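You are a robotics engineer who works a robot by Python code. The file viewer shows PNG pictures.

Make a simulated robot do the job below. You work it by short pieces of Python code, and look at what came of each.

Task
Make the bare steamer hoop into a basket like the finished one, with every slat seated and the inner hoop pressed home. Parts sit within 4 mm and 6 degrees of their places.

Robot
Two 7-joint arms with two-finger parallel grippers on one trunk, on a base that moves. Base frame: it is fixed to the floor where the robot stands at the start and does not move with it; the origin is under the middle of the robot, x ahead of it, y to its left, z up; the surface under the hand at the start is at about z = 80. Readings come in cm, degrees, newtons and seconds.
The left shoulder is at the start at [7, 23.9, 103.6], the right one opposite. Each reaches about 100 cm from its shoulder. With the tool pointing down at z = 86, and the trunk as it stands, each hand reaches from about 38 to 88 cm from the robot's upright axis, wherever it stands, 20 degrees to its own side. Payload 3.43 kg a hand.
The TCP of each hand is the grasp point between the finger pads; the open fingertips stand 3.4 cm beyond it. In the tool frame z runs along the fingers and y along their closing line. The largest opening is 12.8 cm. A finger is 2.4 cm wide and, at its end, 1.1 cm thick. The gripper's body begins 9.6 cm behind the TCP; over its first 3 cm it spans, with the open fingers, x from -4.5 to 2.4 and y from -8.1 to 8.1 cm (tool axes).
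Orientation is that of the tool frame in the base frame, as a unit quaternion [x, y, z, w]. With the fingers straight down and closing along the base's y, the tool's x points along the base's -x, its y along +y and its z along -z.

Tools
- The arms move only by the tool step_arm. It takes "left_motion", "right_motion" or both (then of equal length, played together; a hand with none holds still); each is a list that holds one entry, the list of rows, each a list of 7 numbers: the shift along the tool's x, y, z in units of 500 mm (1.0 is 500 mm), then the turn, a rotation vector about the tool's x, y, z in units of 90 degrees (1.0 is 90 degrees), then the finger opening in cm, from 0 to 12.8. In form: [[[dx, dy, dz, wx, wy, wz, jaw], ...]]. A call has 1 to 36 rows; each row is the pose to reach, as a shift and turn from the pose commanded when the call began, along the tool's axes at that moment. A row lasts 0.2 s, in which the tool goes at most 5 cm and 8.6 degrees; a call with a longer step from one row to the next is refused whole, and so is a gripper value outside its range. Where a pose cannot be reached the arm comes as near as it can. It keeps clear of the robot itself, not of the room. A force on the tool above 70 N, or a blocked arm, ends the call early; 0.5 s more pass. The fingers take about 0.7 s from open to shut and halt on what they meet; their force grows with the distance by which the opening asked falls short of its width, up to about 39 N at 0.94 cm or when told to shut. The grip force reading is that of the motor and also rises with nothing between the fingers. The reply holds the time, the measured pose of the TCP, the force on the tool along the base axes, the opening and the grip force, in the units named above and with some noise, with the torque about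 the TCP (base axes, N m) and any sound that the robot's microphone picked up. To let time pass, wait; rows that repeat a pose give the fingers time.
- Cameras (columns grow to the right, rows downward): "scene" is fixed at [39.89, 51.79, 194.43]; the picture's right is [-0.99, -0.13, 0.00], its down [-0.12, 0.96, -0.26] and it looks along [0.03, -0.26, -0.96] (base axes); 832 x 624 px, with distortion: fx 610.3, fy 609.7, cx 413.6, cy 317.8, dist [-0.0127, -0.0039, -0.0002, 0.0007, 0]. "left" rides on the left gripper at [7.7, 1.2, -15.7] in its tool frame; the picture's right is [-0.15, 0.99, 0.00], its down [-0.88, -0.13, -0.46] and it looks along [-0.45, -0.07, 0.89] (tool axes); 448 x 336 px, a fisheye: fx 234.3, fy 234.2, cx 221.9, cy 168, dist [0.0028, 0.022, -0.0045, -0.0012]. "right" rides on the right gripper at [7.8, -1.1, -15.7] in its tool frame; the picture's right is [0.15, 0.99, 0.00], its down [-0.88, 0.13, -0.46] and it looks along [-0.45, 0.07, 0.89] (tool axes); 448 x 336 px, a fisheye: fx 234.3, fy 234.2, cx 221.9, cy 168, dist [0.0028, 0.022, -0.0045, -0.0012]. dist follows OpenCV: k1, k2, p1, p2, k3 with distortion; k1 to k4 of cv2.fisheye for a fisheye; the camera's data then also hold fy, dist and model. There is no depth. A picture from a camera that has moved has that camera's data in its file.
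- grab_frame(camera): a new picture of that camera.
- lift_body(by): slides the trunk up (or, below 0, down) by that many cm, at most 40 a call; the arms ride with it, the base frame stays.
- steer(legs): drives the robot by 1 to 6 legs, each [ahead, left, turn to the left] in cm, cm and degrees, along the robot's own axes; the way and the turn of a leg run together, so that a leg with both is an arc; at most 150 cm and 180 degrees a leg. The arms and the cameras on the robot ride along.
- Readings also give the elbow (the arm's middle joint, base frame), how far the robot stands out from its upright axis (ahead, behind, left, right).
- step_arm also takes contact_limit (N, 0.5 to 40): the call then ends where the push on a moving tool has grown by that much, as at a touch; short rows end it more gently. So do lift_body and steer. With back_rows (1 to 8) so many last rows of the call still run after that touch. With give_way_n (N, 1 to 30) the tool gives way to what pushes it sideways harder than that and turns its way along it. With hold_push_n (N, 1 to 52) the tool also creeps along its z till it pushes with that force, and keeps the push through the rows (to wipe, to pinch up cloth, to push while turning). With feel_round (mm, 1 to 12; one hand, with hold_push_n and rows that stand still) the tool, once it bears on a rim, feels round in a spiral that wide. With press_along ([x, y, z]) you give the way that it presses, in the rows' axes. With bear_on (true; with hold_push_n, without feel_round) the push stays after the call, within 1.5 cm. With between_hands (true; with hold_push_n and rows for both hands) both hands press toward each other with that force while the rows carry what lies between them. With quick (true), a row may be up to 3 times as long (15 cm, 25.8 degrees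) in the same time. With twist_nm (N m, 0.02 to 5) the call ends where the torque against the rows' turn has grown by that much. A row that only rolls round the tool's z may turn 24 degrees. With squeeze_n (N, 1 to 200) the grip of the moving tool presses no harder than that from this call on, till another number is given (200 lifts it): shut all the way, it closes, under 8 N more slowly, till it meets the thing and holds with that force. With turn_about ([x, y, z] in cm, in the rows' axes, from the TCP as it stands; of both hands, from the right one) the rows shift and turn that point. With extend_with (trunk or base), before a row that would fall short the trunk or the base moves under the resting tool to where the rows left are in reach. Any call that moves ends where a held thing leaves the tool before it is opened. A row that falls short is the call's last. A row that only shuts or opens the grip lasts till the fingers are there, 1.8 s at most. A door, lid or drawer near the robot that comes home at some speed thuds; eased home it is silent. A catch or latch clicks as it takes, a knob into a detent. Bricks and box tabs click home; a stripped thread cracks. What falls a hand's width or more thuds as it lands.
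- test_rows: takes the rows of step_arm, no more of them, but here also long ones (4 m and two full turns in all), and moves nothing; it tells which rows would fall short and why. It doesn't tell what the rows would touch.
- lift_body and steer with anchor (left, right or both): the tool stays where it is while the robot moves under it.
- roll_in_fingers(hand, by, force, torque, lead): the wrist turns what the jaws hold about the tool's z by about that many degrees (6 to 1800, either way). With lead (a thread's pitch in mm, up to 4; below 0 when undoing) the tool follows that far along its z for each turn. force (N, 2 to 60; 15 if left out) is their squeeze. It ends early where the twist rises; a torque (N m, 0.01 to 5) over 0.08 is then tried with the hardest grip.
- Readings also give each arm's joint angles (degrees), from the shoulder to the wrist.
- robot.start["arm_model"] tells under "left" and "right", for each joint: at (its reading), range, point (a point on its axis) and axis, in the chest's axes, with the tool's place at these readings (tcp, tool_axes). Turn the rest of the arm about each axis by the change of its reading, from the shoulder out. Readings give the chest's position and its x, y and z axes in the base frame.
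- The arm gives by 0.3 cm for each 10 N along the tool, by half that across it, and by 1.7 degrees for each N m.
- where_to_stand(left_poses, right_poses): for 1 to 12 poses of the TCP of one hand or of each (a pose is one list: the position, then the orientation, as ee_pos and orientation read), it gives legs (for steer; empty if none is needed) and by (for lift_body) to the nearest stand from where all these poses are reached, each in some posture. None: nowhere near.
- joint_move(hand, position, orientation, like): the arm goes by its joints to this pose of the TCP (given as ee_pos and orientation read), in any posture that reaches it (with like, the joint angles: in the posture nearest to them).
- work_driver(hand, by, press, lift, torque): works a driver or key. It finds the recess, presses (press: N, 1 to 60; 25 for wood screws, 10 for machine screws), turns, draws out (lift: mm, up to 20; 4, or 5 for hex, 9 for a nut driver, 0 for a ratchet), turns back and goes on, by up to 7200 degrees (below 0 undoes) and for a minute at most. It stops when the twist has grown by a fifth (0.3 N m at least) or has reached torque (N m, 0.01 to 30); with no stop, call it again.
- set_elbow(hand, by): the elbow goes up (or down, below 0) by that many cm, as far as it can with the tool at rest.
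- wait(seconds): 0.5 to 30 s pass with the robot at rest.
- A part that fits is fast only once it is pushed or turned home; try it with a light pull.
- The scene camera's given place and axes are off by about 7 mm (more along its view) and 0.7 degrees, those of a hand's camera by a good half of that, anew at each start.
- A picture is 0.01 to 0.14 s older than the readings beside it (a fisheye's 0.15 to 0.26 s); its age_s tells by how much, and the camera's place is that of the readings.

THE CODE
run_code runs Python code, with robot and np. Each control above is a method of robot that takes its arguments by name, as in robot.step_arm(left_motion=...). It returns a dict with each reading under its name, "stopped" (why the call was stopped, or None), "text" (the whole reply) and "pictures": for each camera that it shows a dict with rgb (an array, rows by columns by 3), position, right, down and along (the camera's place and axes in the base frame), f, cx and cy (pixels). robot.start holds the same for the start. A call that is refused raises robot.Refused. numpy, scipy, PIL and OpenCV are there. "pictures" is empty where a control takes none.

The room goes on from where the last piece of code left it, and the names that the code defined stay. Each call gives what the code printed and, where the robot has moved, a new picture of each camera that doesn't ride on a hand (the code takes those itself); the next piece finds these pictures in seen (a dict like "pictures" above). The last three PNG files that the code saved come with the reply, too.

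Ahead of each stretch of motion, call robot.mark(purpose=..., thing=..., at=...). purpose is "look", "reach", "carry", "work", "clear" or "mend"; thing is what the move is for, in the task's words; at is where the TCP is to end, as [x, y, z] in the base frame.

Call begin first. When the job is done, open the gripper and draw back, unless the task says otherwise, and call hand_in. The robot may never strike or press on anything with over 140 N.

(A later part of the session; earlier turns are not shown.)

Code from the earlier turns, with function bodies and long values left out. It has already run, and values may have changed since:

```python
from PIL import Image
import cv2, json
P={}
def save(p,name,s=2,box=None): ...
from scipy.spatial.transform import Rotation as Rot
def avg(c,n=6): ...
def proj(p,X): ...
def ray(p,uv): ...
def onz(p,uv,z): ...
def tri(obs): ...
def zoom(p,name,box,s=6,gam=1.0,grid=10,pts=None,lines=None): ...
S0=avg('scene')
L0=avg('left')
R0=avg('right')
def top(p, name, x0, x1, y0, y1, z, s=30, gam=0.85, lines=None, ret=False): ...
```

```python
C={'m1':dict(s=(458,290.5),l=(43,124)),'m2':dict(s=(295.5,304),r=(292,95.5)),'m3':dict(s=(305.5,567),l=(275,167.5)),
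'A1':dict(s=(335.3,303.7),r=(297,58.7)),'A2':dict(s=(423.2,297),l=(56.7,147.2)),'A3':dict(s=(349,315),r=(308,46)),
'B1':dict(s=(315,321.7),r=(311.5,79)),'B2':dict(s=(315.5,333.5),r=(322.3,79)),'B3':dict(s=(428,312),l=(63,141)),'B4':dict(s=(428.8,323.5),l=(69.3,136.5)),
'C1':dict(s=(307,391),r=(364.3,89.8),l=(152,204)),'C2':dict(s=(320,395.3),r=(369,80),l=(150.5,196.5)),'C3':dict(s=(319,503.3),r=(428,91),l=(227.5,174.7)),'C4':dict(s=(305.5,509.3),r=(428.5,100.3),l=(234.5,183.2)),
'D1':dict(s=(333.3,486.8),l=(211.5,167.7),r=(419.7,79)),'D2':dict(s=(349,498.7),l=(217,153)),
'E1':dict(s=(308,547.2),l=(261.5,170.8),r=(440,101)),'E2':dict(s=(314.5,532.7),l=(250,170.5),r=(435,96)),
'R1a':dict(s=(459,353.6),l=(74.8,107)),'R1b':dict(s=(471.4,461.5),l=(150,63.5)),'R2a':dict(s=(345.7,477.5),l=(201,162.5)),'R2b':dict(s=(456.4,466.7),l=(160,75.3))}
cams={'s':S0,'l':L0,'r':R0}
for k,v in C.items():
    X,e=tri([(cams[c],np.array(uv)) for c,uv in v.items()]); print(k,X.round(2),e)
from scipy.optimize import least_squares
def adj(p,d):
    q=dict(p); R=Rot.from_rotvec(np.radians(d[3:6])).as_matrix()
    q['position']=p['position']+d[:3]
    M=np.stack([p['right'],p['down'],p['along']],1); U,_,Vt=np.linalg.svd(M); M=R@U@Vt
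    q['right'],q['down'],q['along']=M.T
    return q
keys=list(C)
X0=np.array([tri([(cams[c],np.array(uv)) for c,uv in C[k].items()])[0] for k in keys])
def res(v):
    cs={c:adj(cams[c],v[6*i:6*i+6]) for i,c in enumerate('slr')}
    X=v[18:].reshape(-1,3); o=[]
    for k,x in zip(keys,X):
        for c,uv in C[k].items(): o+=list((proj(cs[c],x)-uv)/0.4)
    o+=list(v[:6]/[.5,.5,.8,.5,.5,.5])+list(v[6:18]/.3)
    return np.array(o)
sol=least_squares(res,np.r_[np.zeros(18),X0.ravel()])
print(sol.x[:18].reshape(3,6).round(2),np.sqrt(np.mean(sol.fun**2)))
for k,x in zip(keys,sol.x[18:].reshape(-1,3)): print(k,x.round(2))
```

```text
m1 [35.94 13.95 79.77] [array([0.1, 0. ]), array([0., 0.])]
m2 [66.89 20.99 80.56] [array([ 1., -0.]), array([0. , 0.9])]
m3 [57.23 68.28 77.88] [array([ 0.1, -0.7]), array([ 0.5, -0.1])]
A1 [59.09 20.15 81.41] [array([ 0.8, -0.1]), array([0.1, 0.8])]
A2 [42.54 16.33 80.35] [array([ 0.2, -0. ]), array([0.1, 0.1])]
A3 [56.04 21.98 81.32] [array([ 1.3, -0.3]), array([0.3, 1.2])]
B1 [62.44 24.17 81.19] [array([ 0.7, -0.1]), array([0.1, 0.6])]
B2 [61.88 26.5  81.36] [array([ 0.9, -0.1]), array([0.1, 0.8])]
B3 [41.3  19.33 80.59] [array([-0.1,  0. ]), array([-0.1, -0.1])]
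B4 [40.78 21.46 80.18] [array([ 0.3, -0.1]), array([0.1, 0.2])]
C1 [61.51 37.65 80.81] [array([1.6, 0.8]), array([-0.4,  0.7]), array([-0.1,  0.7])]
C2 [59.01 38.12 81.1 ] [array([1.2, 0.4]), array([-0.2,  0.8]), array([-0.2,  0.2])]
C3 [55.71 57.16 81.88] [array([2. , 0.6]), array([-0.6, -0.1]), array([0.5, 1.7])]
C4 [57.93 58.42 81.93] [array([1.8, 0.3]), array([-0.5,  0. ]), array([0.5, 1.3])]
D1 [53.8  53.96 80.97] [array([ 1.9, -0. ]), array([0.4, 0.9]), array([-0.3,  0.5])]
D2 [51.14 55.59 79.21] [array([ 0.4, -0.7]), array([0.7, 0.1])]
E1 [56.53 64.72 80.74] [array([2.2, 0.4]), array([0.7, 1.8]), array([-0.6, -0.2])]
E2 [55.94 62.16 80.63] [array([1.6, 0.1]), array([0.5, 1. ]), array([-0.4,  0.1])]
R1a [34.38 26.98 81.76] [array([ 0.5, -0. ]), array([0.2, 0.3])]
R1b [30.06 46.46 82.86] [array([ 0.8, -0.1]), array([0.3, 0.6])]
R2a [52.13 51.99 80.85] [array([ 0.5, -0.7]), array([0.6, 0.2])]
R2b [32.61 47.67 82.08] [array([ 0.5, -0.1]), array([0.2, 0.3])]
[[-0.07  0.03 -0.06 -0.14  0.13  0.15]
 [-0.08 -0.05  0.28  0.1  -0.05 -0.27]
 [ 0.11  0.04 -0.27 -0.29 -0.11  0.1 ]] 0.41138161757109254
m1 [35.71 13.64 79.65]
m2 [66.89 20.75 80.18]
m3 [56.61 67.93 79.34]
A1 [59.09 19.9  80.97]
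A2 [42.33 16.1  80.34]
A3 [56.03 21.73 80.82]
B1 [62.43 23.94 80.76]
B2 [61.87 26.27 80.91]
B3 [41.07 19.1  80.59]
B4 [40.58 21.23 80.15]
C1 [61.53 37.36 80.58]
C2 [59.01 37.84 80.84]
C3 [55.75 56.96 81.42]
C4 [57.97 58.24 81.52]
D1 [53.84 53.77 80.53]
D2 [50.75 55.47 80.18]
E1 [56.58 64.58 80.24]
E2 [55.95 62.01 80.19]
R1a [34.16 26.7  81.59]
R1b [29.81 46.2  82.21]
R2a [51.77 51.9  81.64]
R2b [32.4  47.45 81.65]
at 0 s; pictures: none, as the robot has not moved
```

```python
from scipy.ndimage import map_coordinates, gaussian_filter
cs={c:adj(cams[c],sol.x[6*i:6*i+6]) for i,c in enumerate('slr')}
def zp(pts,box,s): return (np.array(pts,float)+.5)/s-.5+np.array(box[:2])
def circ(cx,cy,z,r,a0=0,a1=360,n=121):
    t=np.radians(np.linspace(a0,a1,n)); return np.stack([cx+r*np.cos(t),cy+r*np.sin(t),np.full(n,z)],-1)
def fitc(obs,g,z=None):
    def f(v):
        return np.concatenate([np.linalg.norm(onz(p,uv,v[2] if z is None else z)[:,:2]-v[:2],axis=1)-v[3] for p,uv in obs])
    s=least_squares(f,g); return s.x.round(2),np.std(s.fun).round(3)
bS=(180,105);bR=(95,0)
print('outer top outer',fitc([(cs['s'],zp([(1200,133),(1400,178),(1520,310),(1563,470),(828,470),(880,320),(1000,190)],bS,6)),(cs['r'],zp([(93,120),(130,300),(250,440),(520,531),(750,468),(930,300),(1019,70)],bR,7))],[54,-5,86,12]))
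print('outer top inner',fitc([(cs['s'],zp([(1200,770),(1000,712),(1400,712),(1490,612),(1537,470),(860,470),(895,595)],bS,6)),(cs['r'],zp([(520,489),(750,425),(900,268),(975,60)],bR,7))],[54,-5,86,12]))
print('ledge inner',fitc([(cs['s'],zp([(1200,287),(1050,325),(960,415),(928,530),(1350,327),(1450,420),(1484,530)],bS,6)),(cs['r'],zp([(255,150),(290,290),(400,392),(550,428),(750,380),(870,240),(913,60)],bR,7))],[54,-5,86,12]))
print('bottom outer',fitc([(cs['s'],zp([(1200,861),(1000,803),(1400,803),(1500,700),(900,685)],bS,6))],[54,-5,86,12],z=79.7))
print('fin inner hoop top inner',fitc([(cs['s'],zp([(330,644),(200,615),(100,533),(500,605),(620,500),(678,350)],bS,6)),(cs['r'],zp([(450,722),(300,755),(600,757),(750,875),(820,1050),(795,1190)],bR,7))],[78,-5,90,10]))
print('fin inner hoop top outer',fitc([(cs['s'],zp([(330,670),(200,641),(520,628),(650,508),(707,350),(35,330),(100,190)],bS,6)),(cs['r'],zp([(450,686),(300,717),(600,713),(770,830),(858,1050),(500,1407),(350,1370),(700,1340)],bR,7))],[78,-5,90,10]))
print('fin bottom',fitc([(cs['s'],zp([(400,787),(250,760),(600,725),(720,600),(768,450)],bS,6)),(cs['r'],zp([(500,614),(700,672),(830,800),(890,1000)],bR,7))],[78,-5,80,12]))
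print('inner top outer',fitc([(cs['s'],zp([(497,256),(190,565),(806,560),(495,873),(280,345),(715,345),(275,780),(715,780)],(290,280),5)),(cs['l'],zp([(243,780),(300,610),(480,524),(700,605),(810,750),(830,900),(770,1040),(640,1107)],(35,15),6)),(cs['r'],zp([(468,100),(492,300),(850,603),(1000,555),(1130,250)],(280,0),8))],[46,36,85,11]))
print('inner top inner',fitc([(cs['s'],zp([(497,281),(216,565),(781,560),(495,846)],(290,280),5)),(cs['l'],zp([(480,557),(700,645),(793,850),(740,1030)],(35,15),6)),(cs['r'],zp([(498,100),(528,300),(850,566)],(280,0),8))],[46,36,85,11]))
```

```text
outer top outer (array([53.89, -5.  , 85.53, 12.06]), np.float64(0.145))
outer top inner (array([53.87, -5.19, 85.21, 11.16]), np.float64(0.084))
ledge inner (array([54.03, -4.99, 79.94,  9.59]), np.float64(0.111))
bottom outer (array([53.86, -4.59, 86.  , 11.54]), np.float64(0.036))
fin inner hoop top inner (array([81.2 , -4.12, 87.09, 10.18]), np.float64(0.098))
fin inner hoop top outer (array([81.08, -4.14, 87.04, 11.08]), np.float64(0.185))
fin bottom (array([81.48, -4.29, 80.15, 12.3 ]), np.float64(0.052))
inner top outer (array([46.18, 35.95, 84.42, 11.22]), np.float64(0.12))
inner top inner (array([46.16, 35.89, 84.58, 10.25]), np.float64(0.094))
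at 0 s; pictures: none, as the robot has not moved
```

```python
from scipy.spatial.transform import Slerp
from scipy.interpolate import PchipInterpolator
RD=Rot.from_quat([0,1,0,0])
def down(yaw): return Rot.from_euler('z',yaw,degrees=True)*RD
r=robot.grab_frame(camera='left'); print(r['text'])
ST=robot.start
def pose(h,r=None):
    r=r or ST; return np.array(r[h+'_ee_pos'],float),Rot.from_quat(r[h+'_orientation'])
CMD={h:pose(h) for h in ['left','right']}
for h,p,nm in [('left',L0,'a.png'),('right',R0,'b.png')]:
    t,R=pose(h)
    print(R.inv().apply(p['position']-t),[R.inv().apply(p[k]).round(4) for k in ['right','down','along']])
    ls=[]
    for sg in [1,-1]:
        ls.append(t+R.apply([[1.2,6.4*sg,0],[1.2,6.4*sg,3.4],[-1.2,6.4*sg,3.4],[-1.2,6.4*sg,0]]))
        ls.append(t+R.apply([[1.2,6.4*sg,3.4],[1.2,7.5*sg,3.4]]))
    zoom(p,nm,(90,105,350,215),6,lines=ls)
```

```text
taken
[  7.73   1.17 -15.59] [array([-0.1472,  0.9891,  0.    ]), array([-0.8807, -0.131 , -0.4552]), array([-0.4501, -0.067 ,  0.8904])]
[  7.84  -1.15 -15.73] [array([0.1443, 0.9895, 0.    ]), array([-0.8811,  0.1285, -0.4551]), array([-0.4504,  0.0657,  0.8904])]
at 0 s; pictures: a.png, b.png
```

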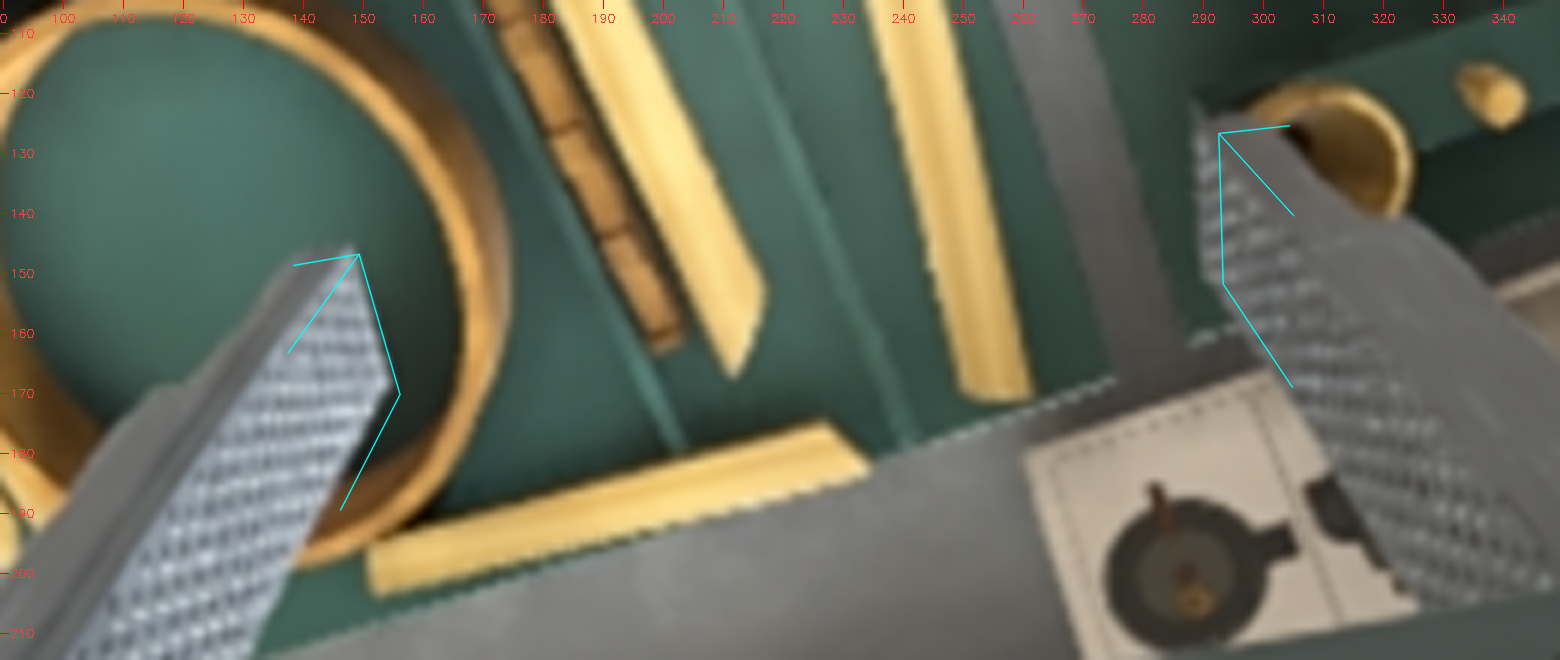

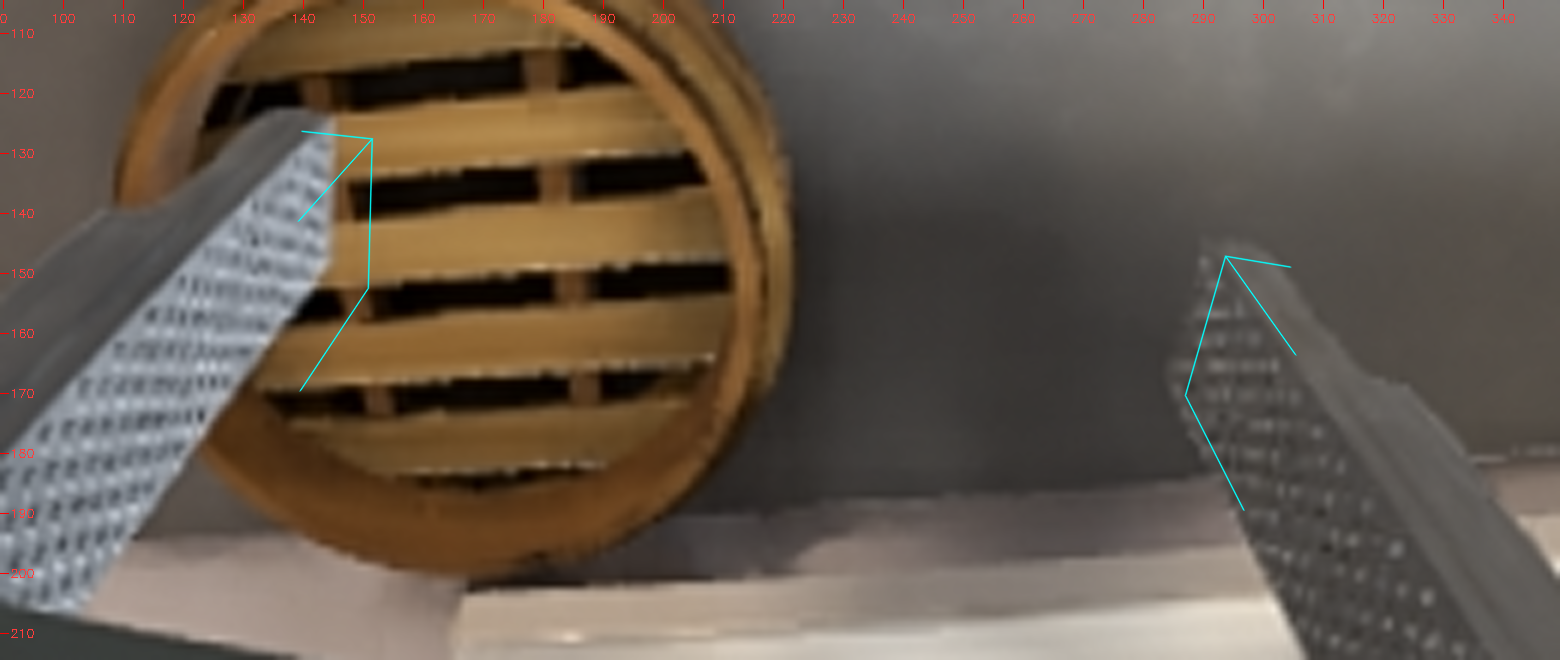

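```python
JAW={'left':12.8,'right':12.8}
def dense(start,wps):
    # start,wps: (pos,R,jaw); smooth path, returns samples and cumulative cost in rows
    W=[start]+list(wps)
    Pn=np.array([w[0] for w in W],float); J=np.array([w[2] for w in W],float)
    Rs=Rot.concatenate([w[1] for w in W])
    d=[max(np.linalg.norm(Pn[i+1]-Pn[i])/4.5,np.degrees((Rs[i].inv()*Rs[i+1]).magnitude())/8,1e-3) for i in range(len(W)-1)]
    s=np.r_[0,np.cumsum(d)]
    fp=PchipInterpolator(s,Pn); fr=Slerp(s,Rs); fj=lambda x:np.interp(x,s,J)
    return s[-1],fp,fr,fj
def plan(h,wps,v=4.0,w=7.5,n=None,start=None):
    st=start or (CMD[h][0],CMD[h][1],JAW[h])
    T,fp,fr,fj=dense(st,wps)
    x=np.linspace(0,T,400); Pd=fp(x); Rd=fr(x)
    c=np.r_[0,np.cumsum(np.maximum(np.linalg.norm(np.diff(Pd,axis=0),axis=1)/v,np.degrees((Rd[:-1].inv()*Rd[1:]).magnitude())/w)+1e-9)]
    if n is None: n=max(2,int(np.ceil(c[-1]+1.2)))
    wt=np.ones(n)
    if n>=4: wt[0]=.5; wt[-1]=.45; wt[-2]=.85
    elif n>=2: wt[-1]=.6
    xs=np.clip(np.interp(np.cumsum(wt)/wt.sum()*c[-1],c,x),0,T)
    rows=[]
    for xi in xs:
        dp=st[1].inv().apply(fp(xi)-st[0])/50
        dr=np.degrees((st[1].inv()*fr(xi)).as_rotvec())/90
        rows.append([float(a) for a in list(dp)+list(dr)+[np.clip(fj(xi),0,12.8)]])
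    return rows
def brief(r,hs=('left','right')):
    print('t',r['time_s'],'stopped:',r['stopped'])
    for h in hs:
        t,R=pose(h,r); e=(R*RD.inv()).as_euler('ZYX',degrees=True)
        print(' ',h,t,'ypr',e.round(2),'F',r[h+'_wrist_force'],'M',r[h+'_moment'],'gap',r[h+'_finger_gap'],'grip',r[h+'_grasp_force'],'q',r[h+'_joint angles'])
    for k in r:
        if k not in robot.start: print('  ',k,r[k])
def go(left=None,right=None,v=4.0,w=7.5,test=False,hold=0,**kw):
    global ST
    W={h:x for h,x in (('left',left),('right',right)) if x}
    n=max(len(plan(h,x,v,w)) for h,x in W.items())
    a={}
    for h,x in W.items():
        rows=plan(h,x,v,w,n); a[h+'_motion']=[rows+[rows[-1]]*hold]
    if test:
        print(n,robot.test_rows(**a)['text']); return
    r=robot.step_arm(**a,**kw); ST=r
    for h,x in W.items():
        CMD[h]=(np.array(x[-1][0],float),x[-1][1]) if not r['stopped'] else pose(h,r)
        JAW[h]=x[-1][2]
    brief(r,list(W)); return r
go(left=[([42,50,92],down(13),2.4)],right=[([54,-5,103],down(0),12.8)],test=True)
go(left=[([42,50,92],down(13),2.4),([42,50,84],down(13),2.4),([42,50,95],down(13),2.4),([54,-5,95],down(5),2.4),([54,-8,84],down(5),2.4)],right=[([54,-5,103],down(0),12.8),([50,-40,103],down(0),12.8)],test=True)
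for ps in [[[32,36.5,84]+list(down(102).as_quat())],[[32,36.5,84]+list(down(-78).as_quat())],[[54,-5,85]+list(down(95).as_quat())],[[54,-5,85]+list(down(-85).as_quat())],[[46,-5,85]+list(down(95).as_quat()),[62,-5,85]+list(down(-85).as_quat())]]:
    print(robot.where_to_stand(left_poses=ps)['text'])
```

```text
7 every row is in reach
29 left hand would fall short: row 21, 22, 23, 24, 25, 26, 27, 28, 29 (row 21: joint 1, 2 at its end (1 is at the shoulder); short by 0.9 cm and 0.0 degrees; another posture of the arm reaches the last pose; with extend_with the robot looks for a place from which the rows are in reach)
legs: []
by: -10.0
legs: []
by: -10.0
legs: []
by: 0.0
legs: []
by: 0.0
legs: []
by: 0.0
at 0 s; pictures: scene
```

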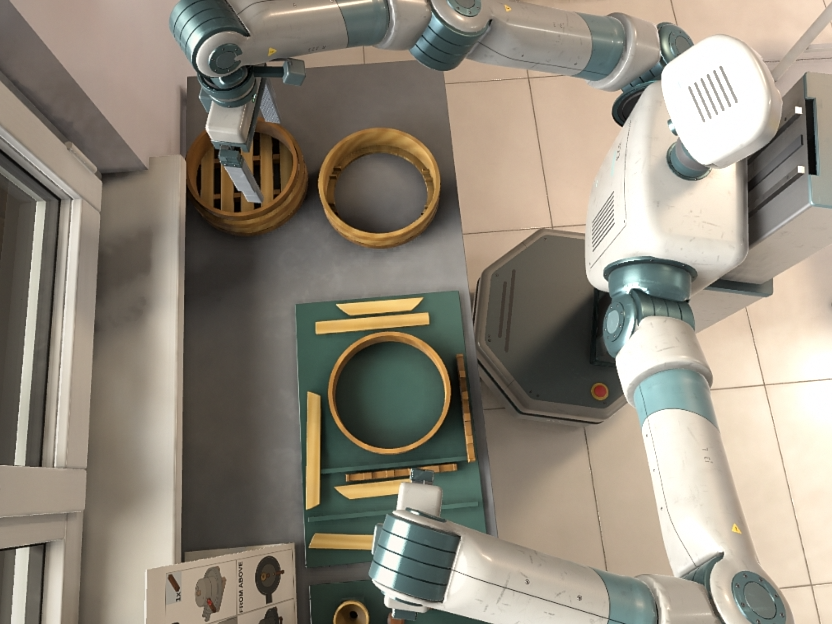

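```python
AM=robot.start['arm_model']
def fk(h,q,chest=None,axes=None):
    m=AM[h]; R=np.eye(3); t=np.zeros(3); pts=[]
    for i in range(7):
        a=np.array(m['axis'][i]);a=a/np.linalg.norm(a);p=np.array(m['point'][i])
        pts.append(R@p+t)
        Ri=Rot.from_rotvec(a*np.radians(q[i]-m['at'][i])).as_matrix()
        t=R@(p-Ri@p)+t; R=R@Ri
    chest=np.array(ST['chest position']) if chest is None else chest
    A=np.array(ST['chest axes']).T if axes is None else axes
    return chest+A@(R@np.array(m['tcp'])+t),A@R@np.array(m['tool_axes']).T,[chest+A@p for p in pts]
def ik(h,pos,R,q0,chest=None,fix=None):
    rg=np.array(AM[h]['range'])
    def f(q):
        t,M,_=fk(h,q,chest)
        o=np.r_[t-pos,np.degrees(Rot.from_matrix(M@R.as_matrix().T).as_rotvec())*.5,(q-q0)*1e-4]
        if fix: o=np.r_[o,(q[fix[0]]-fix[1])*.2]
        return o
    s=least_squares(f,np.clip(q0,rg[:,0]+.1,rg[:,1]-.1),bounds=(rg[:,0],rg[:,1]),max_nfev=60)
    return s.x,np.linalg.norm(s.fun[:6])
q0=np.array(ST['left_joint angles']);print(fk('left',q0)[:2])
for dz in [0,-10,15,25]:
  ch=np.array(ST['chest position'])+[0,0,dz]
  print('dz',dz)
  for pos,yaw in [([42,50,84],13),([32,36.5,84],102),([32,36.5,94],102),([54,-5,84],5),([54,-5,94],5),([46,-5,85],5)]:
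    for q3 in [-60,-30,0,30,60,90]:
        q,e=ik('left',np.array(pos),down(yaw),q0,ch,(2,q3))
        if e<.1 and abs(q[2]-q3)<2: print('  ',pos,q.round(0),fk('left',q,ch)[2][3].round(0))
```

```text
(array([ 38.71226368,  58.18601435, 110.49535865]), array([[-1.00002086e+00, -3.77296287e-04,  2.25598440e-03],
       [-3.07535798e-04,  1.00001003e+00,  3.01925289e-03],
       [-2.25639926e-03,  3.01955273e-03, -1.00003099e+00]]))
dz 0
   [42, 50, 84] [-11. 112.   0. 122. 103. -70.  44.] [ 13.  64. 119.]
   [42, 50, 84] [-28.  96.  30. 122.  96. -89.  48.] [ 12.  66. 108.]
   [42, 50, 84] [-55.  94.  60. 122.  95. -93.  48.] [ 13.  67. 106.]
   [32, 36.5, 94] [  4. 135.  -0. 144. 124. -58. 144.] [  8.  54. 134.]
   [32, 36.5, 94] [ -9. 109.  30. 144. 117. -86. 161.] [ 12.  64. 118.]
   [32, 36.5, 94] [-34. 102.  60. 144. 117. -96. 167.] [ 15.  65. 113.]
   [32, 36.5, 94] [ -61.  101.   90.  144.  117. -102.  170.] [ 17.  66. 109.]
dz -10
   [42, 50, 84] [ -2. 120.   0. 118. 116. -75.  38.] [ 11.  61. 115.]
   [42, 50, 84] [-16. 102.  30. 118. 107. -97.  46.] [ 12.  66. 103.]
   [42, 50, 84] [ -41.   97.   60.  118.  104. -104.   48.] [14. 66. 99.]
   [32, 36.5, 84] [  4. 135.  -0. 144. 124. -58. 144.] [  8.  54. 124.]
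   [32, 36.5, 84] [ -9. 109.  30. 144. 117. -86. 161.] [ 12.  64. 108.]
   [32, 36.5, 84] [-34. 102.  60. 144. 117. -96. 167.] [ 15.  65. 103.]
   [32, 36.5, 84] [ -61.  101.   90.  144.  117. -102.  170.] [17. 66. 99.]
   [32, 36.5, 94] [ 13. 145.  -0. 134. 143. -67. 128.] [  2.  49. 129.]
   [32, 36.5, 94] [  2. 118.  30. 134. 131. -91. 154.] [  9.  61. 115.]
   [32, 36.5, 94] [ -21.  109.   60.  134.  130. -103.  164.] [ 14.  64. 108.]
   [32, 36.5, 94] [ -46.  106.   90.  134.  130. -110.  170.] [ 18.  64. 104.]
dz 15
   [42, 50, 84] [ 45.  84. -60. 120.  79. -79.  48.] [ 13.  66. 115.]
   [42, 50, 84] [ 19.  81. -30. 120.  77. -85.  47.] [ 12.  66. 111.]
   [42, 50, 84] [   4.   63.   -0.  120.   68. -106.   40.] [12. 62. 99.]
   [42, 50, 84] [-54.  99.  30. 120.  83. -66.  50.] [ 16.  66. 121.]
dz 25
   [42, 50, 84] [ 33.  78. -60. 113.  70. -70.  48.] [ 15.  65. 120.]
   [42, 50, 84] [ 10.  73. -30. 113.  66. -80.  44.] [ 12.  64. 115.]
   [42, 50, 84] [  -2.   52.   -0.  113.   54. -102.   31.] [ 10.  58. 102.]
   [42, 50, 84] [ 59. -15.  90. 113. -59. -94. -84.] [ 43.  16. 107.]
   [32, 36.5, 84] [ 24.  74. -60. 137.  54. -79. 165.] [ 15.  64. 116.]
   [32, 36.5, 84] [  1.  65. -30. 137.  53. -91. 156.] [ 10.  62. 109.]
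at 0 s; pictures: none, as the robot has not moved
```

```python
for dx,dz in [(0,0),(0,15),(0,22),(-8,0),(-8,10)]:
  ch=np.array(ST['chest position'])+[dx,0,dz]
  print('dx,dz',dx,dz)
  for pos,yaw in [([42,50,84],13),([42,50,94],13),([32,36.5,84],102),([32,36.5,94],102),([54,-5,84],5),([54,-5,94],5),([46,-5,85],5)]:
    for q3 in [-120,-90,-60,-30]:
        q,e=ik('left',np.array(pos),down(yaw),np.array([-q3,40,q3,100,90,-90,60.]),ch,(2,q3))
        if e<.1 and abs(q[2]-q3)<2: print('  ',pos,q.round(0),fk('left',q,ch)[2][3].round(0))
```

```text
dx,dz 0 0
   [42, 50, 84] [ 125.   86. -120.  122.   95.  -93.   48.] [ 13.  67. 105.]
   [42, 50, 84] [ 97.  87. -90. 122.  94. -95.  48.] [ 13.  67. 104.]
   [42, 50, 84] [ 68.  86. -60. 122.  93. -98.  48.] [ 13.  67. 103.]
   [42, 50, 84] [  41.   84.  -30.  122.   92. -102.   49.] [ 13.  66. 101.]
   [42, 50, 94] [ 139.   83. -120.  118.  104. -104.   48.] [ 14.  66. 109.]
   [42, 50, 94] [ 112.   84.  -90.  118.  103. -108.   49.] [ 14.  66. 107.]
   [42, 50, 94] [  85.   83.  -60.  118.  101. -112.   50.] [ 15.  66. 104.]
   [32, 36.5, 94] [ 146.   78. -120.  144.  117.  -96.  167.] [ 15.  65. 113.]
   [32, 36.5, 94] [ 119.   79.  -90.  144.  117. -102.  170.] [ 17.  66. 109.]
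   [54, -5, 84] [ 118.    4. -120.   98.  117.  -62.   85.] [ 46.  24. 122.]
   [54, -5, 84] [ 95.  10. -90.  98.  95. -90.  93.] [ 50.  29. 107.]
   [54, -5, 94] [ 129.    4. -120.   95.  131.  -66.   76.] [ 41.  24. 129.]
   [54, -5, 94] [107.  10. -90.  95. 107. -91.  90.] [ 48.  28. 116.]
   [46, -5, 85] [ 124.    3. -120.  112.  118.  -55.   96.] [ 43.  24. 126.]
   [46, -5, 85] [ 97.  10. -90. 112.  97. -89. 106.] [ 49.  29. 109.]
dx,dz 0 15
   [42, 50, 84] [ 100.   84. -120.  120.   81.  -72.   50.] [ 14.  66. 118.]
   [42, 50, 84] [ 73.  85. -90. 120.  80. -76.  49.] [ 14.  66. 116.]
   [42, 50, 84] [ 45.  84. -60. 120.  79. -79.  48.] [ 13.  66. 115.]
   [42, 50, 84] [ 19.  81. -30. 120.  77. -85.  47.] [ 12.  66. 111.]
   [42, 50, 94] [ 117.   86. -120.  122.   90.  -87.   48.] [ 13.  67. 120.]
   [42, 50, 94] [ 88.  87. -90. 122.  89. -89.  48.] [ 13.  67. 118.]
   [42, 50, 94] [ 60.  86. -60. 122.  88. -91.  48.] [ 13.  67. 117.]
   [42, 50, 94] [ 32.  84. -30. 122.  87. -95.  48.] [ 13.  67. 115.]
   [54, -5, 84] [  99.    4. -120.   96.   97.  -60.   93.] [ 50.  24. 124.]
   [54, -5, 84] [ 77.  10. -90.  96.  77. -89.  91.] [ 49.  28. 109.]
   [54, -5, 84] [  55.    4.  -61.   96.   54. -115.   79.] [43. 24. 95.]
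   [54, -5, 94] [ 112.    4. -120.   99.  110.  -61.   88.] [ 47.  24. 133.]
   [54, -5, 94] [ 89.  10. -90.  99.  89. -90.  93.] [ 50.  29. 118.]
   [46, -5, 85] [ 102.    3. -120.  110.   92.  -59.  108.] [ 49.  24. 126.]
   [46, -5, 85] [ 76.  11. -90. 110.  76. -92. 104.] [ 48.  29. 108.]
dx,dz 0 22
   [42, 50, 84] [  89.   80. -120.  115.   76.  -63.   51.] [ 17.  66. 124.]
   [42, 50, 84] [ 63.  82. -90. 115.  74. -68.  50.] [ 15.  66. 121.]
   [42, 50, 84] [ 36.  80. -60. 115.  72. -73.  48.] [ 14.  66. 119.]
   [42, 50, 84] [ 12.  75. -30. 115.  69. -81.  45.] [ 12.  65. 114.]
   [42, 50, 94] [ 105.   85. -120.  121.   83.  -77.   49.] [ 14.  67. 126.]
   [42, 50, 94] [ 77.  86. -90. 121.  83. -80.  49.] [ 13.  67. 124.]
   [42, 50, 94] [ 49.  85. -60. 121.  82. -82.  48.] [ 13.  67. 123.]
   [42, 50, 94] [ 22.  82. -30. 121.  80. -87.  47.] [ 12.  66. 120.]
   [32, 36.5, 84] [ 54.  77. -90. 140.  57. -75. 170.] [ 17.  65. 118.]
   [32, 36.5, 84] [ 28.  75. -60. 140.  58. -81. 166.] [ 15.  65. 114.]
   [32, 36.5, 84] [  4.  68. -30. 140.  57. -92. 159.] [ 11.  63. 108.]
   [54, -5, 84] [  91.    4. -120.   92.   89.  -60.   94.] [ 50.  24. 124.]
   [54, -5, 84] [ 69.  10. -90.  92.  69. -87.  88.] [ 47.  28. 110.]
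   [54, -5, 84] [  47.    4.  -60.   92.   45. -111.   73.] [40. 24. 98.]
   [54, -5, 94] [ 103.    4. -120.   97.  101.  -60.   92.] [ 49.  24. 134.]
   [54, -5, 94] [ 80.  10. -90.  97.  80. -90.  92.] [ 49.  28. 118.]
   [46, -5, 85] [  92.    4. -120.  107.   83.  -61.  109.] [ 50.  24. 125.]
   [46, -5, 85] [ 66.  11. -90. 107.  67. -92. 100.] [ 46.  29. 109.]
dx,dz -8 0
   [42, 50, 84] [ 120.   75. -120.  109.   97.  -87.   44.] [ 12.  65. 109.]
   [42, 50, 84] [ 95.  77. -90. 109.  93. -95.  45.] [ 12.  65. 105.]
   [42, 50, 84] [  71.   75.  -60.  109.   89. -102.   45.] [ 12.  65. 101.]
   [42, 50, 84] [  49.   68.  -30.  109.   83. -114.   44.] [14. 63. 94.]
   [42, 50, 94] [ 132.   73. -120.  105.  104.  -97.   43.] [ 12.  64. 113.]
   [42, 50, 94] [ 108.   74.  -90.  105.  100. -105.   45.] [ 13.  64. 108.]
   [42, 50, 94] [  84.   73.  -60.  105.   95. -114.   46.] [ 15.  64. 104.]
   [32, 36.5, 84] [ 123.   73. -120.  136.   97.  -84.  163.] [ 13.  64. 110.]
   [32, 36.5, 84] [ 97.  75. -90. 136.  96. -93. 164.] [ 13.  65. 105.]
   [32, 36.5, 84] [  71.   73.  -60.  136.   95. -102.  165.] [ 14.  64. 100.]
   [32, 36.5, 94] [ 138.   70. -120.  132.  112.  -92.  160.] [ 12.  63. 115.]
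   [32, 36.5, 94] [ 113.   72.  -90.  132.  110. -101.  164.] [ 14.  64. 110.]
   [32, 36.5, 94] [  88.   70.  -60.  132.  109. -111.  167.] [ 16.  63. 105.]
   [54, -5, 84] [ 113.    2. -120.   82.  119.  -67.   72.] [ 39.  23. 119.]
   [54, -5, 84] [ 94.   8. -90.  82.  94. -91.  79.] [ 42.  27. 107.]
   [54, -5, 84] [  75.    3.  -61.   82.   70. -115.   76.] [41. 23. 94.]
   [54, -5, 94] [ 123.    2. -120.   78.  130.  -73.   66.] [ 36.  23. 125.]
   [54, -5, 94] [104.   7. -90.  78. 104. -95.  77.] [ 41.  26. 114.]
   [46, -5, 85] [ 119.    4. -120.   98.  119.  -62.   84.] [ 37.  24. 123.]
   [46, -5, 85] [ 96.  10. -90.  98.  96. -90.  93.] [ 42.  29. 108.]
dx,dz -8 10
   [42, 50, 84] [ 107.   75. -120.  109.   90.  -76.   45.] [ 13.  65. 116.]
   [42, 50, 84] [ 82.  77. -90. 109.  86. -83.  45.] [ 12.  65. 112.]
   [42, 50, 84] [ 57.  75. -60. 109.  82. -91.  44.] [ 12.  65. 107.]
   [42, 50, 84] [  36.   68.  -30.  109.   75. -103.   42.] [ 12.  63. 101.]
   [42, 50, 94] [ 120.   75. -120.  109.   97.  -87.   44.] [ 12.  65. 119.]
   [42, 50, 94] [ 95.  77. -90. 109.  93. -95.  45.] [ 12.  65. 115.]
   [42, 50, 94] [  71.   75.  -60.  109.   89. -102.   45.] [ 12.  65. 111.]
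   [42, 50, 94] [  49.   68.  -30.  109.   83. -114.   44.] [ 14.  63. 104.]
   [32, 36.5, 84] [ 105.   73. -120.  136.   82.  -76.  165.] [ 14.  64. 116.]
   [32, 36.5, 84] [ 80.  75. -90. 136.  81. -85. 164.] [ 13.  65. 111.]
   [32, 36.5, 84] [ 54.  73. -60. 136.  80. -94. 162.] [ 13.  64. 106.]
   [32, 36.5, 84] [  31.   64.  -30.  136.   77. -108.  159.] [12. 62. 98.]
   [32, 36.5, 94] [ 123.   73. -120.  136.   97.  -84.  163.] [ 13.  64. 120.]
   [32, 36.5, 94] [ 97.  75. -90. 136.  96. -93. 164.] [ 13.  65. 115.]
   [32, 36.5, 94] [  71.   73.  -60.  136.   95. -102.  165.] [ 14.  64. 110.]
   [54, -5, 84] [ 103.    2. -120.   82.  109.  -64.   76.] [ 41.  23. 122.]
   [54, -5, 84] [ 84.   8. -90.  82.  84. -88.  79.] [ 42.  26. 109.]
   [54, -5, 84] [  65.    2.  -60.   82.   59. -112.   71.] [39. 23. 97.]
   [54, -5, 94] [ 113.    2. -120.   82.  119.  -67.   72.] [ 39.  23. 129.]
   [54, -5, 94] [ 94.   8. -90.  82.  94. -91.  79.] [ 42.  27. 117.]
   [54, -5, 94] [  75.    3.  -61.   82.   70. -115.   76.] [ 41.  23. 104.]
   [46, -5, 85] [ 107.    4. -120.   98.  105.  -60.   91.] [ 41.  24. 125.]
   [46, -5, 85] [ 84.  10. -90.  98.  84. -90.  93.] [ 42.  29. 109.]
at 0 s; pictures: none, as the robot has not moved
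```

```python
POSE0={h:pose(h) for h in ['left','right']}
robot.mark(purpose='reach',thing='first cross rib',at=[42,50,94])
r=robot.steer(legs=[[-9,0,0]]); ST=r; brief(r); print(r['text'])
CMD={h:pose(h) for h in ['left','right']}
go(left=[([42,50,92],down(13),2.4),([42,50,84],down(13),2.4),([42,50,95],down(13),2.4),([54,-5,95],down(5),2.4),([54,-8,84],down(5),2.4)],right=[([54,-5,103],down(0),12.8),([50,-40,103],down(0),12.8)],test=True)
```

```text
t 1.8 stopped: None
  left [ 30.22  58.35 110.14] ypr [-0.    0.11 -0.11] F [0.2, -0.8, -0.3] M [0.0, -0.01, -0.01] gap 12.79 grip 0.1 q [10.9, 120.6, 5.1, 97.8, 122.7, -101.1, 9.5]
  right [ 60.53   6.52 112.32] ypr [0.   0.23 0.  ] F [1.1, 0.2, -1.2] M [-0.01, 0.01, 0.02] gap 12.78 grip 0.1 q [116.7, -13.4, -84.1, 22.7, -78.7, 113.4, -140.1]
time_s: 1.8
left_ee_pos: [30.22, 58.35, 110.14]
left_orientation: [0.0, 1.0, -0.001, -0.001]
left_wrist_force: [0.2, -0.8, -0.3]
left_moment: [0.0, -0.01, -0.01]
left_finger_gap: 12.79
left_grasp_force: 0.1
left_joint angles: [10.9, 120.6, 5.1, 97.8, 122.7, -101.1, 9.5]
left_elbow: [-2.92, 60.65, 125.78]
right_ee_pos: [60.53, 6.52, 112.32]
right_orientation: [0.0, 1.0, 0.0, -0.002]
right_wrist_force: [1.1, 0.2, -1.2]
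right_moment: [-0.01, 0.01, 0.02]
right_finger_gap: 12.78
right_grasp_force: 0.1
right_joint angles: [116.7, -13.4, -84.1, 22.7, -78.7, 113.4, -140.1]
right_elbow: [34.64, -10.82, 122.22]
trunk travel left (down, up): [-51.6, 42.4]
robot x, y, heading: [-8.92, 0.27, 0.1]
stands out: [75.2, 29.9, 68.7, 30.9]
chest position: [-8.43, 0.24, 103.59]
chest axes: [[1.0, 0.0, -0.0039], [0.0, 1.0, -0.0026], [0.0039, 0.0026, 1.0]]
30 left hand would fall short: row 21, 22, 23, 24, 25, 26, 27, 28, 29, 30 (row 21: joint 1, 2 at its end (1 is at the shoulder); short by 0.6 cm and 0.0 degrees; another posture of the arm reaches the last pose; with extend_with the robot looks for a place from which the rows are in reach)
at 2 s; pictures: scene
```

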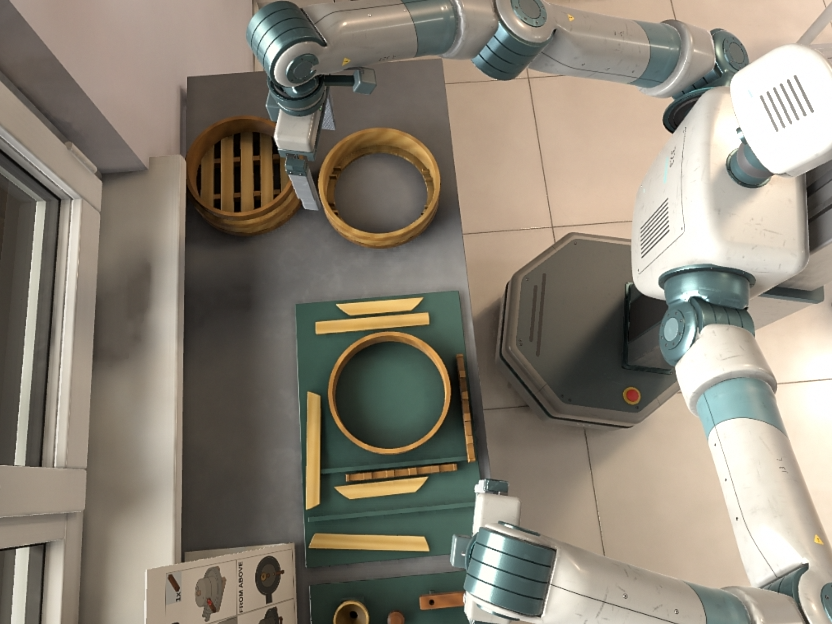

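```python
S1=avg('scene',8);L1=avg('left');R1=avg('right');POSE1={h:pose(h) for h in ['left','right']}
print(L1['position'],L1['along'],R1['position'],R1['along'])
zoom(R1,'a.png',(90,0,260,200),7,0.75)
zoom(S1,'b.png',(180,105,320,245),8,0.7)
zoom(L1,'c.png',(35,55,285,235),6,0.9)
q0=np.array(ST['left_joint angles'])
for q3 in [-90,-70,-60]:
    q1,e=ik('left',np.array([42,50,93]),down(13),np.array([108,74,-90,105,100,-105,45.]),None,(2,q3));print(q1.round(),e)
    for s in np.linspace(0,1,6):
        t,M,pts=fk('left',q0+(q1-q0)*s);print(t.round(1),M[:,2].round(2),pts[3].round())
```

```text
[ 22.47  59.51 125.84] [ 0.4478 -0.0672 -0.8916] [ 52.86   5.53 128.21] [ 0.448   0.0637 -0.8917]
[ 107.   74.  -90.  104.   99. -104.   44.] 4.7797093919363315e-08
[ 30.   58.  110.5] [ 0.  0. -1.] [ -3.  61. 126.]
[ 26.7  62.5 103.7] [ 0.03 -0.11 -0.99] [ -6.  64. 118.]
[27.7 62.3 96.5] [ 0.03 -0.21 -0.98] [ -5.  66. 110.]
[31.9 58.8 91.7] [ 0.   -0.24 -0.97] [ -0.  67. 105.]
[37.3 54.  90.6] [-0.02 -0.17 -0.99] [  6.  66. 104.]
[42. 50. 93.] [ 0. -0. -1.] [ 13.  64. 108.]
[  91.   73.  -70.  104.   95. -110.   45.] 2.450368779253072e-07
[ 30.   58.  110.5] [ 0.  0. -1.] [ -3.  61. 126.]
[ 27.2  62.1 104.3] [ 0.02 -0.09 -1.  ] [ -6.  64. 118.]
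[28.  62.3 97.8] [ 0.01 -0.16 -0.99] [ -5.  66. 111.]
[31.6 59.5 93.1] [-0.01 -0.19 -0.98] [ -0.  67. 105.]
[36.8 55.  91.4] [-0.02 -0.14 -0.99] [  7.  66. 103.]
[42. 50. 93.] [ 0. -0. -1.] [ 14.  64. 105.]
[  83.   72.  -60.  104.   94. -113.   45.] 3.5534006816667717e-07
[ 30.   58.  110.5] [ 0.  0. -1.] [ -3.  61. 126.]
[ 27.4  61.9 104.6] [ 0.01 -0.08 -1.  ] [ -5.  64. 118.]
[28.1 62.2 98.3] [ 0.   -0.15 -0.99] [ -4.  66. 111.]
[31.6 59.7 93.6] [-0.02 -0.17 -0.99] [  0.  67. 105.]
[36.7 55.3 91.7] [-0.03 -0.12 -0.99] [  7.  66. 103.]
[42. 50. 93.] [ 0. -0. -1.] [ 14.  64. 103.]
at 2 s; pictures: a.png, b.png, c.png
```

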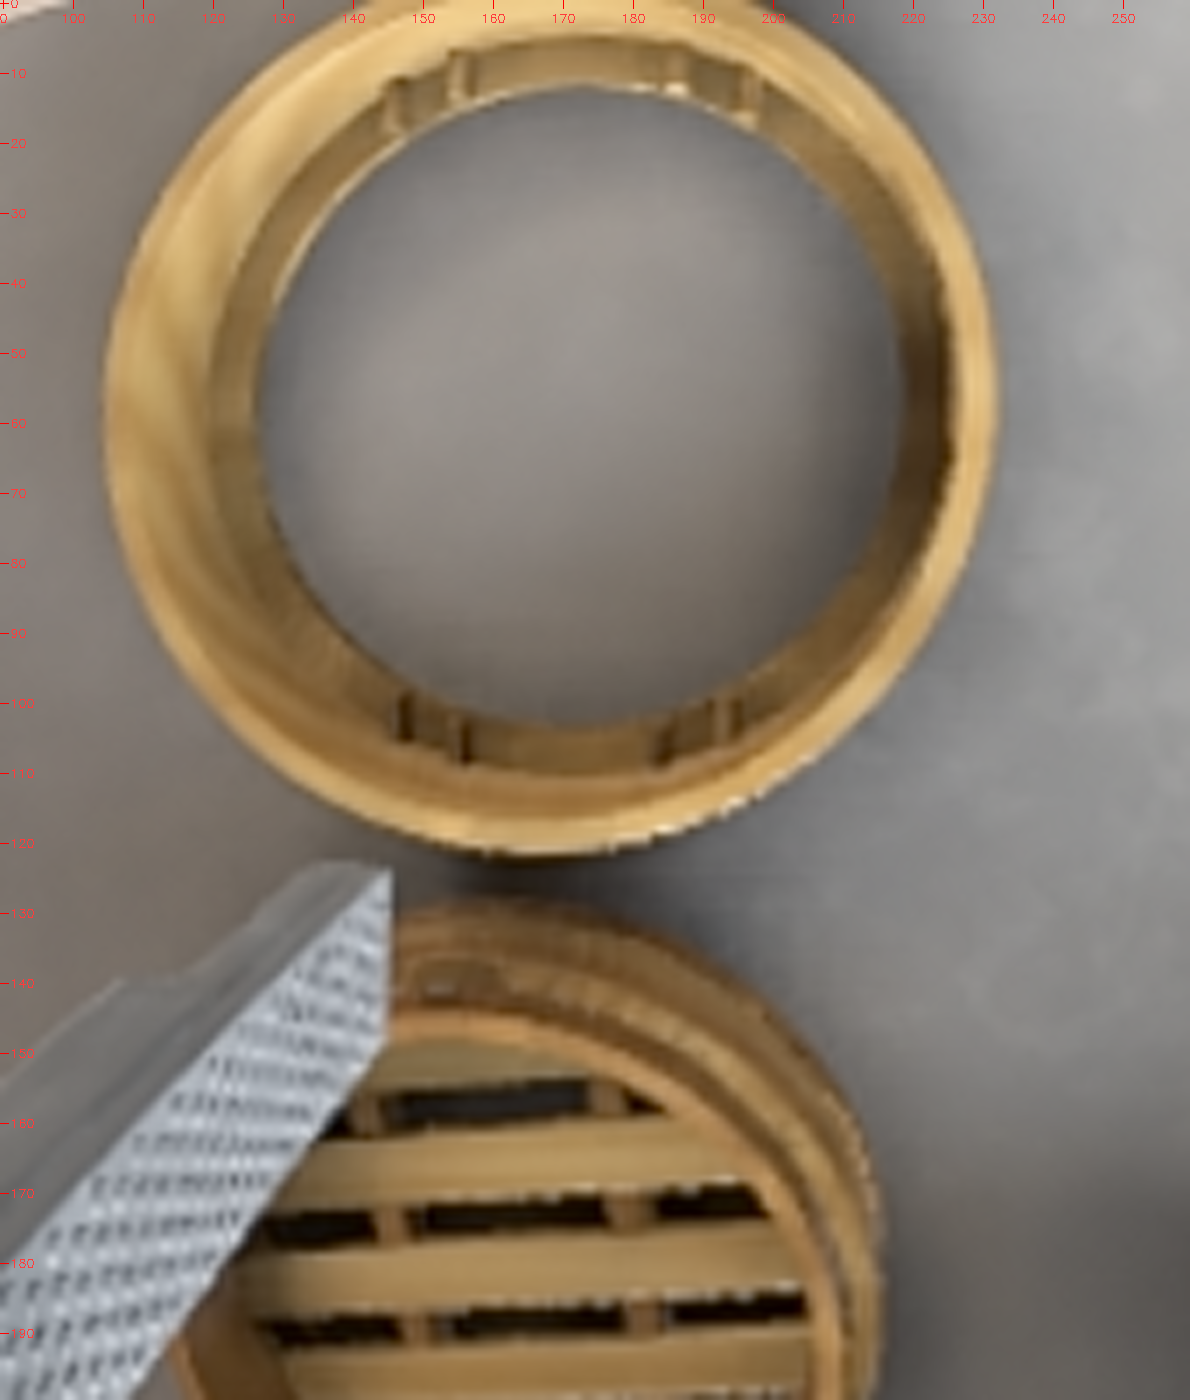

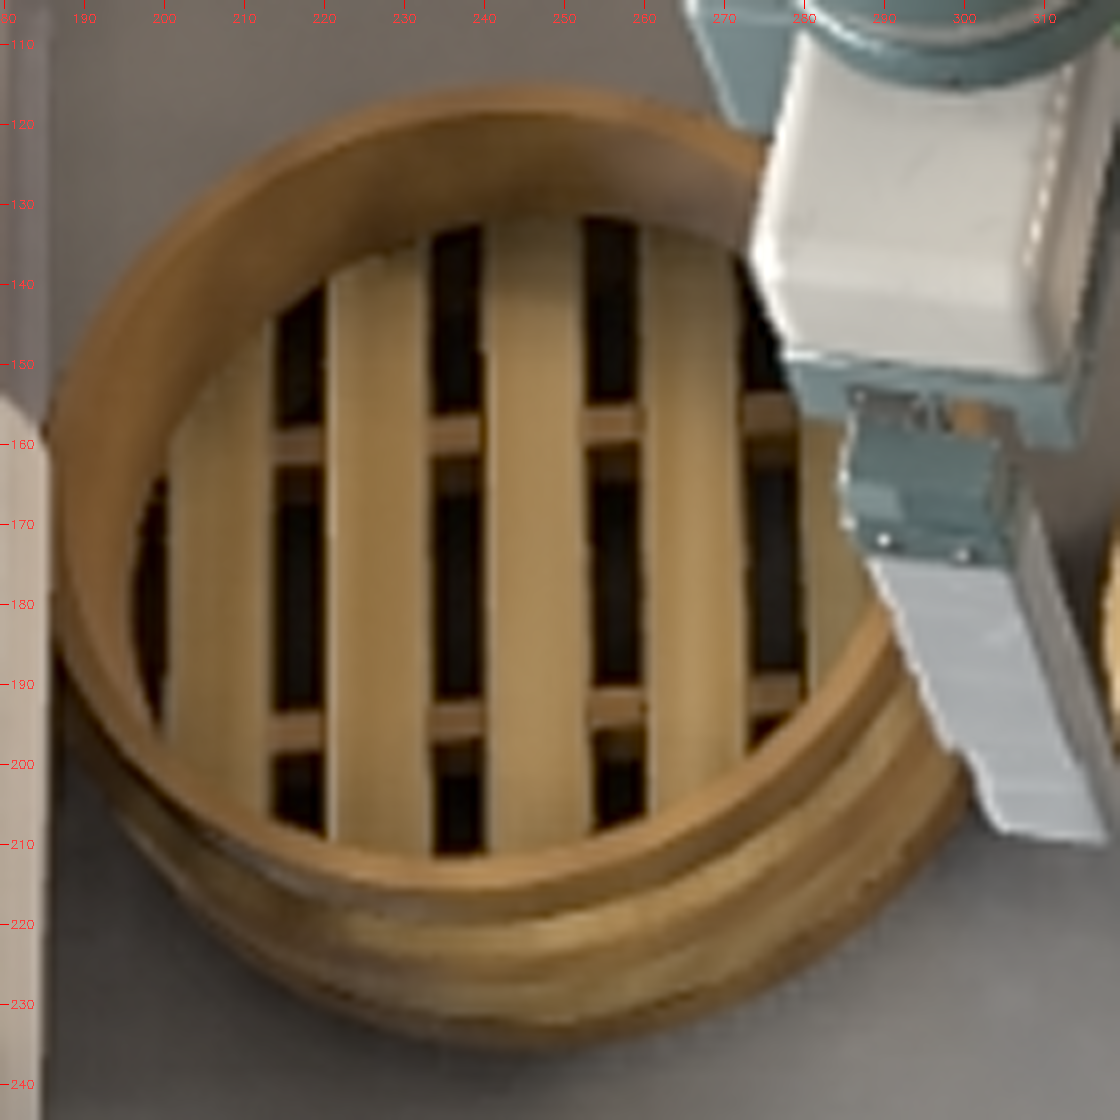

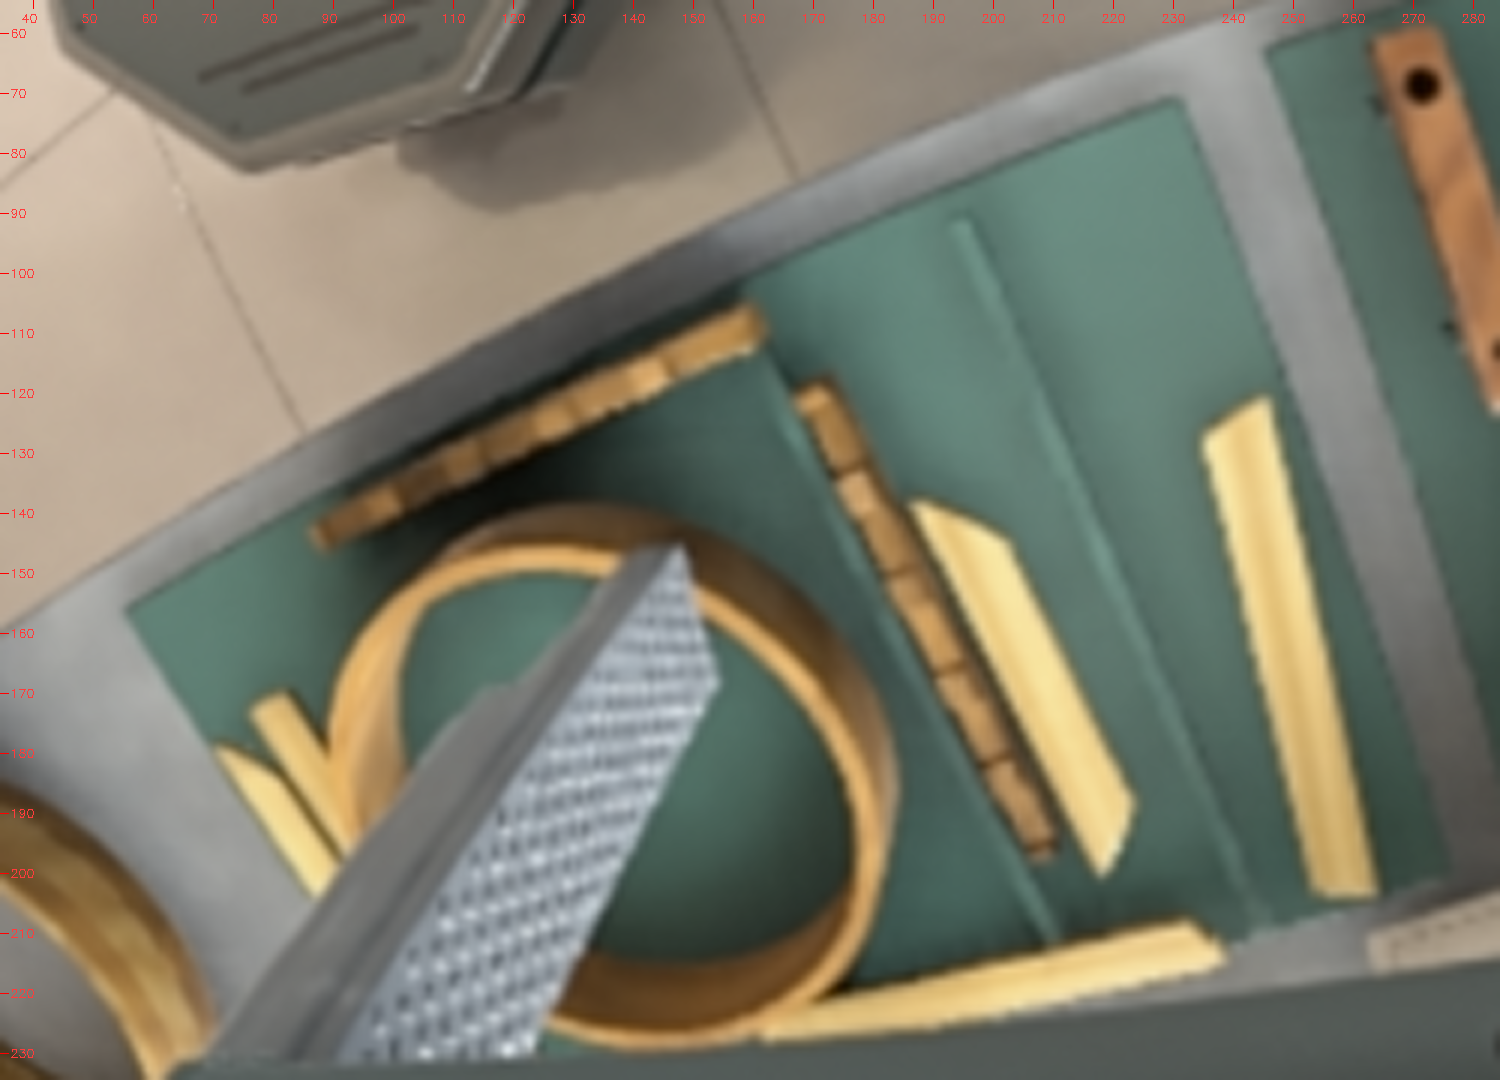

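```python
robot.mark(purpose='reach',thing='first cross rib',at=[42,49.7,96])
r=robot.joint_move(hand='left',position=[42,49.7,96],orientation=[float(a) for a in down(13).as_quat()],like=[112,73,-92,104,102,-105,44])
ST=r;brief(r);CMD['left']=(np.array([42,49.7,96.]),down(13))
L2=avg('left');POSE2={h:pose(h) for h in ['left','right']}
zoom(L2,'a.png',(60,0,380,240),5,0.9)
```

```text
t 7.8 stopped: None
  left [41.93 49.63 95.99] ypr [13.21  0.21  0.14] F [-0.1, 0.6, 0.9] M [0.0, -0.03, -0.01] gap 12.79 grip 0.2 q [108.9, 72.7, -87.8, 103.6, 100.4, -108.3, 45.8]
  right [ 60.46   6.64 112.39] ypr [0.   0.11 0.  ] F [0.5, 0.1, -0.2] M [0.0, -0.01, -0.01] gap 12.78 grip 0.1 q [116.5, -13.5, -82.6, 22.7, -80.2, 113.8, -140.0]
at 8 s; pictures: scene, a.png
```

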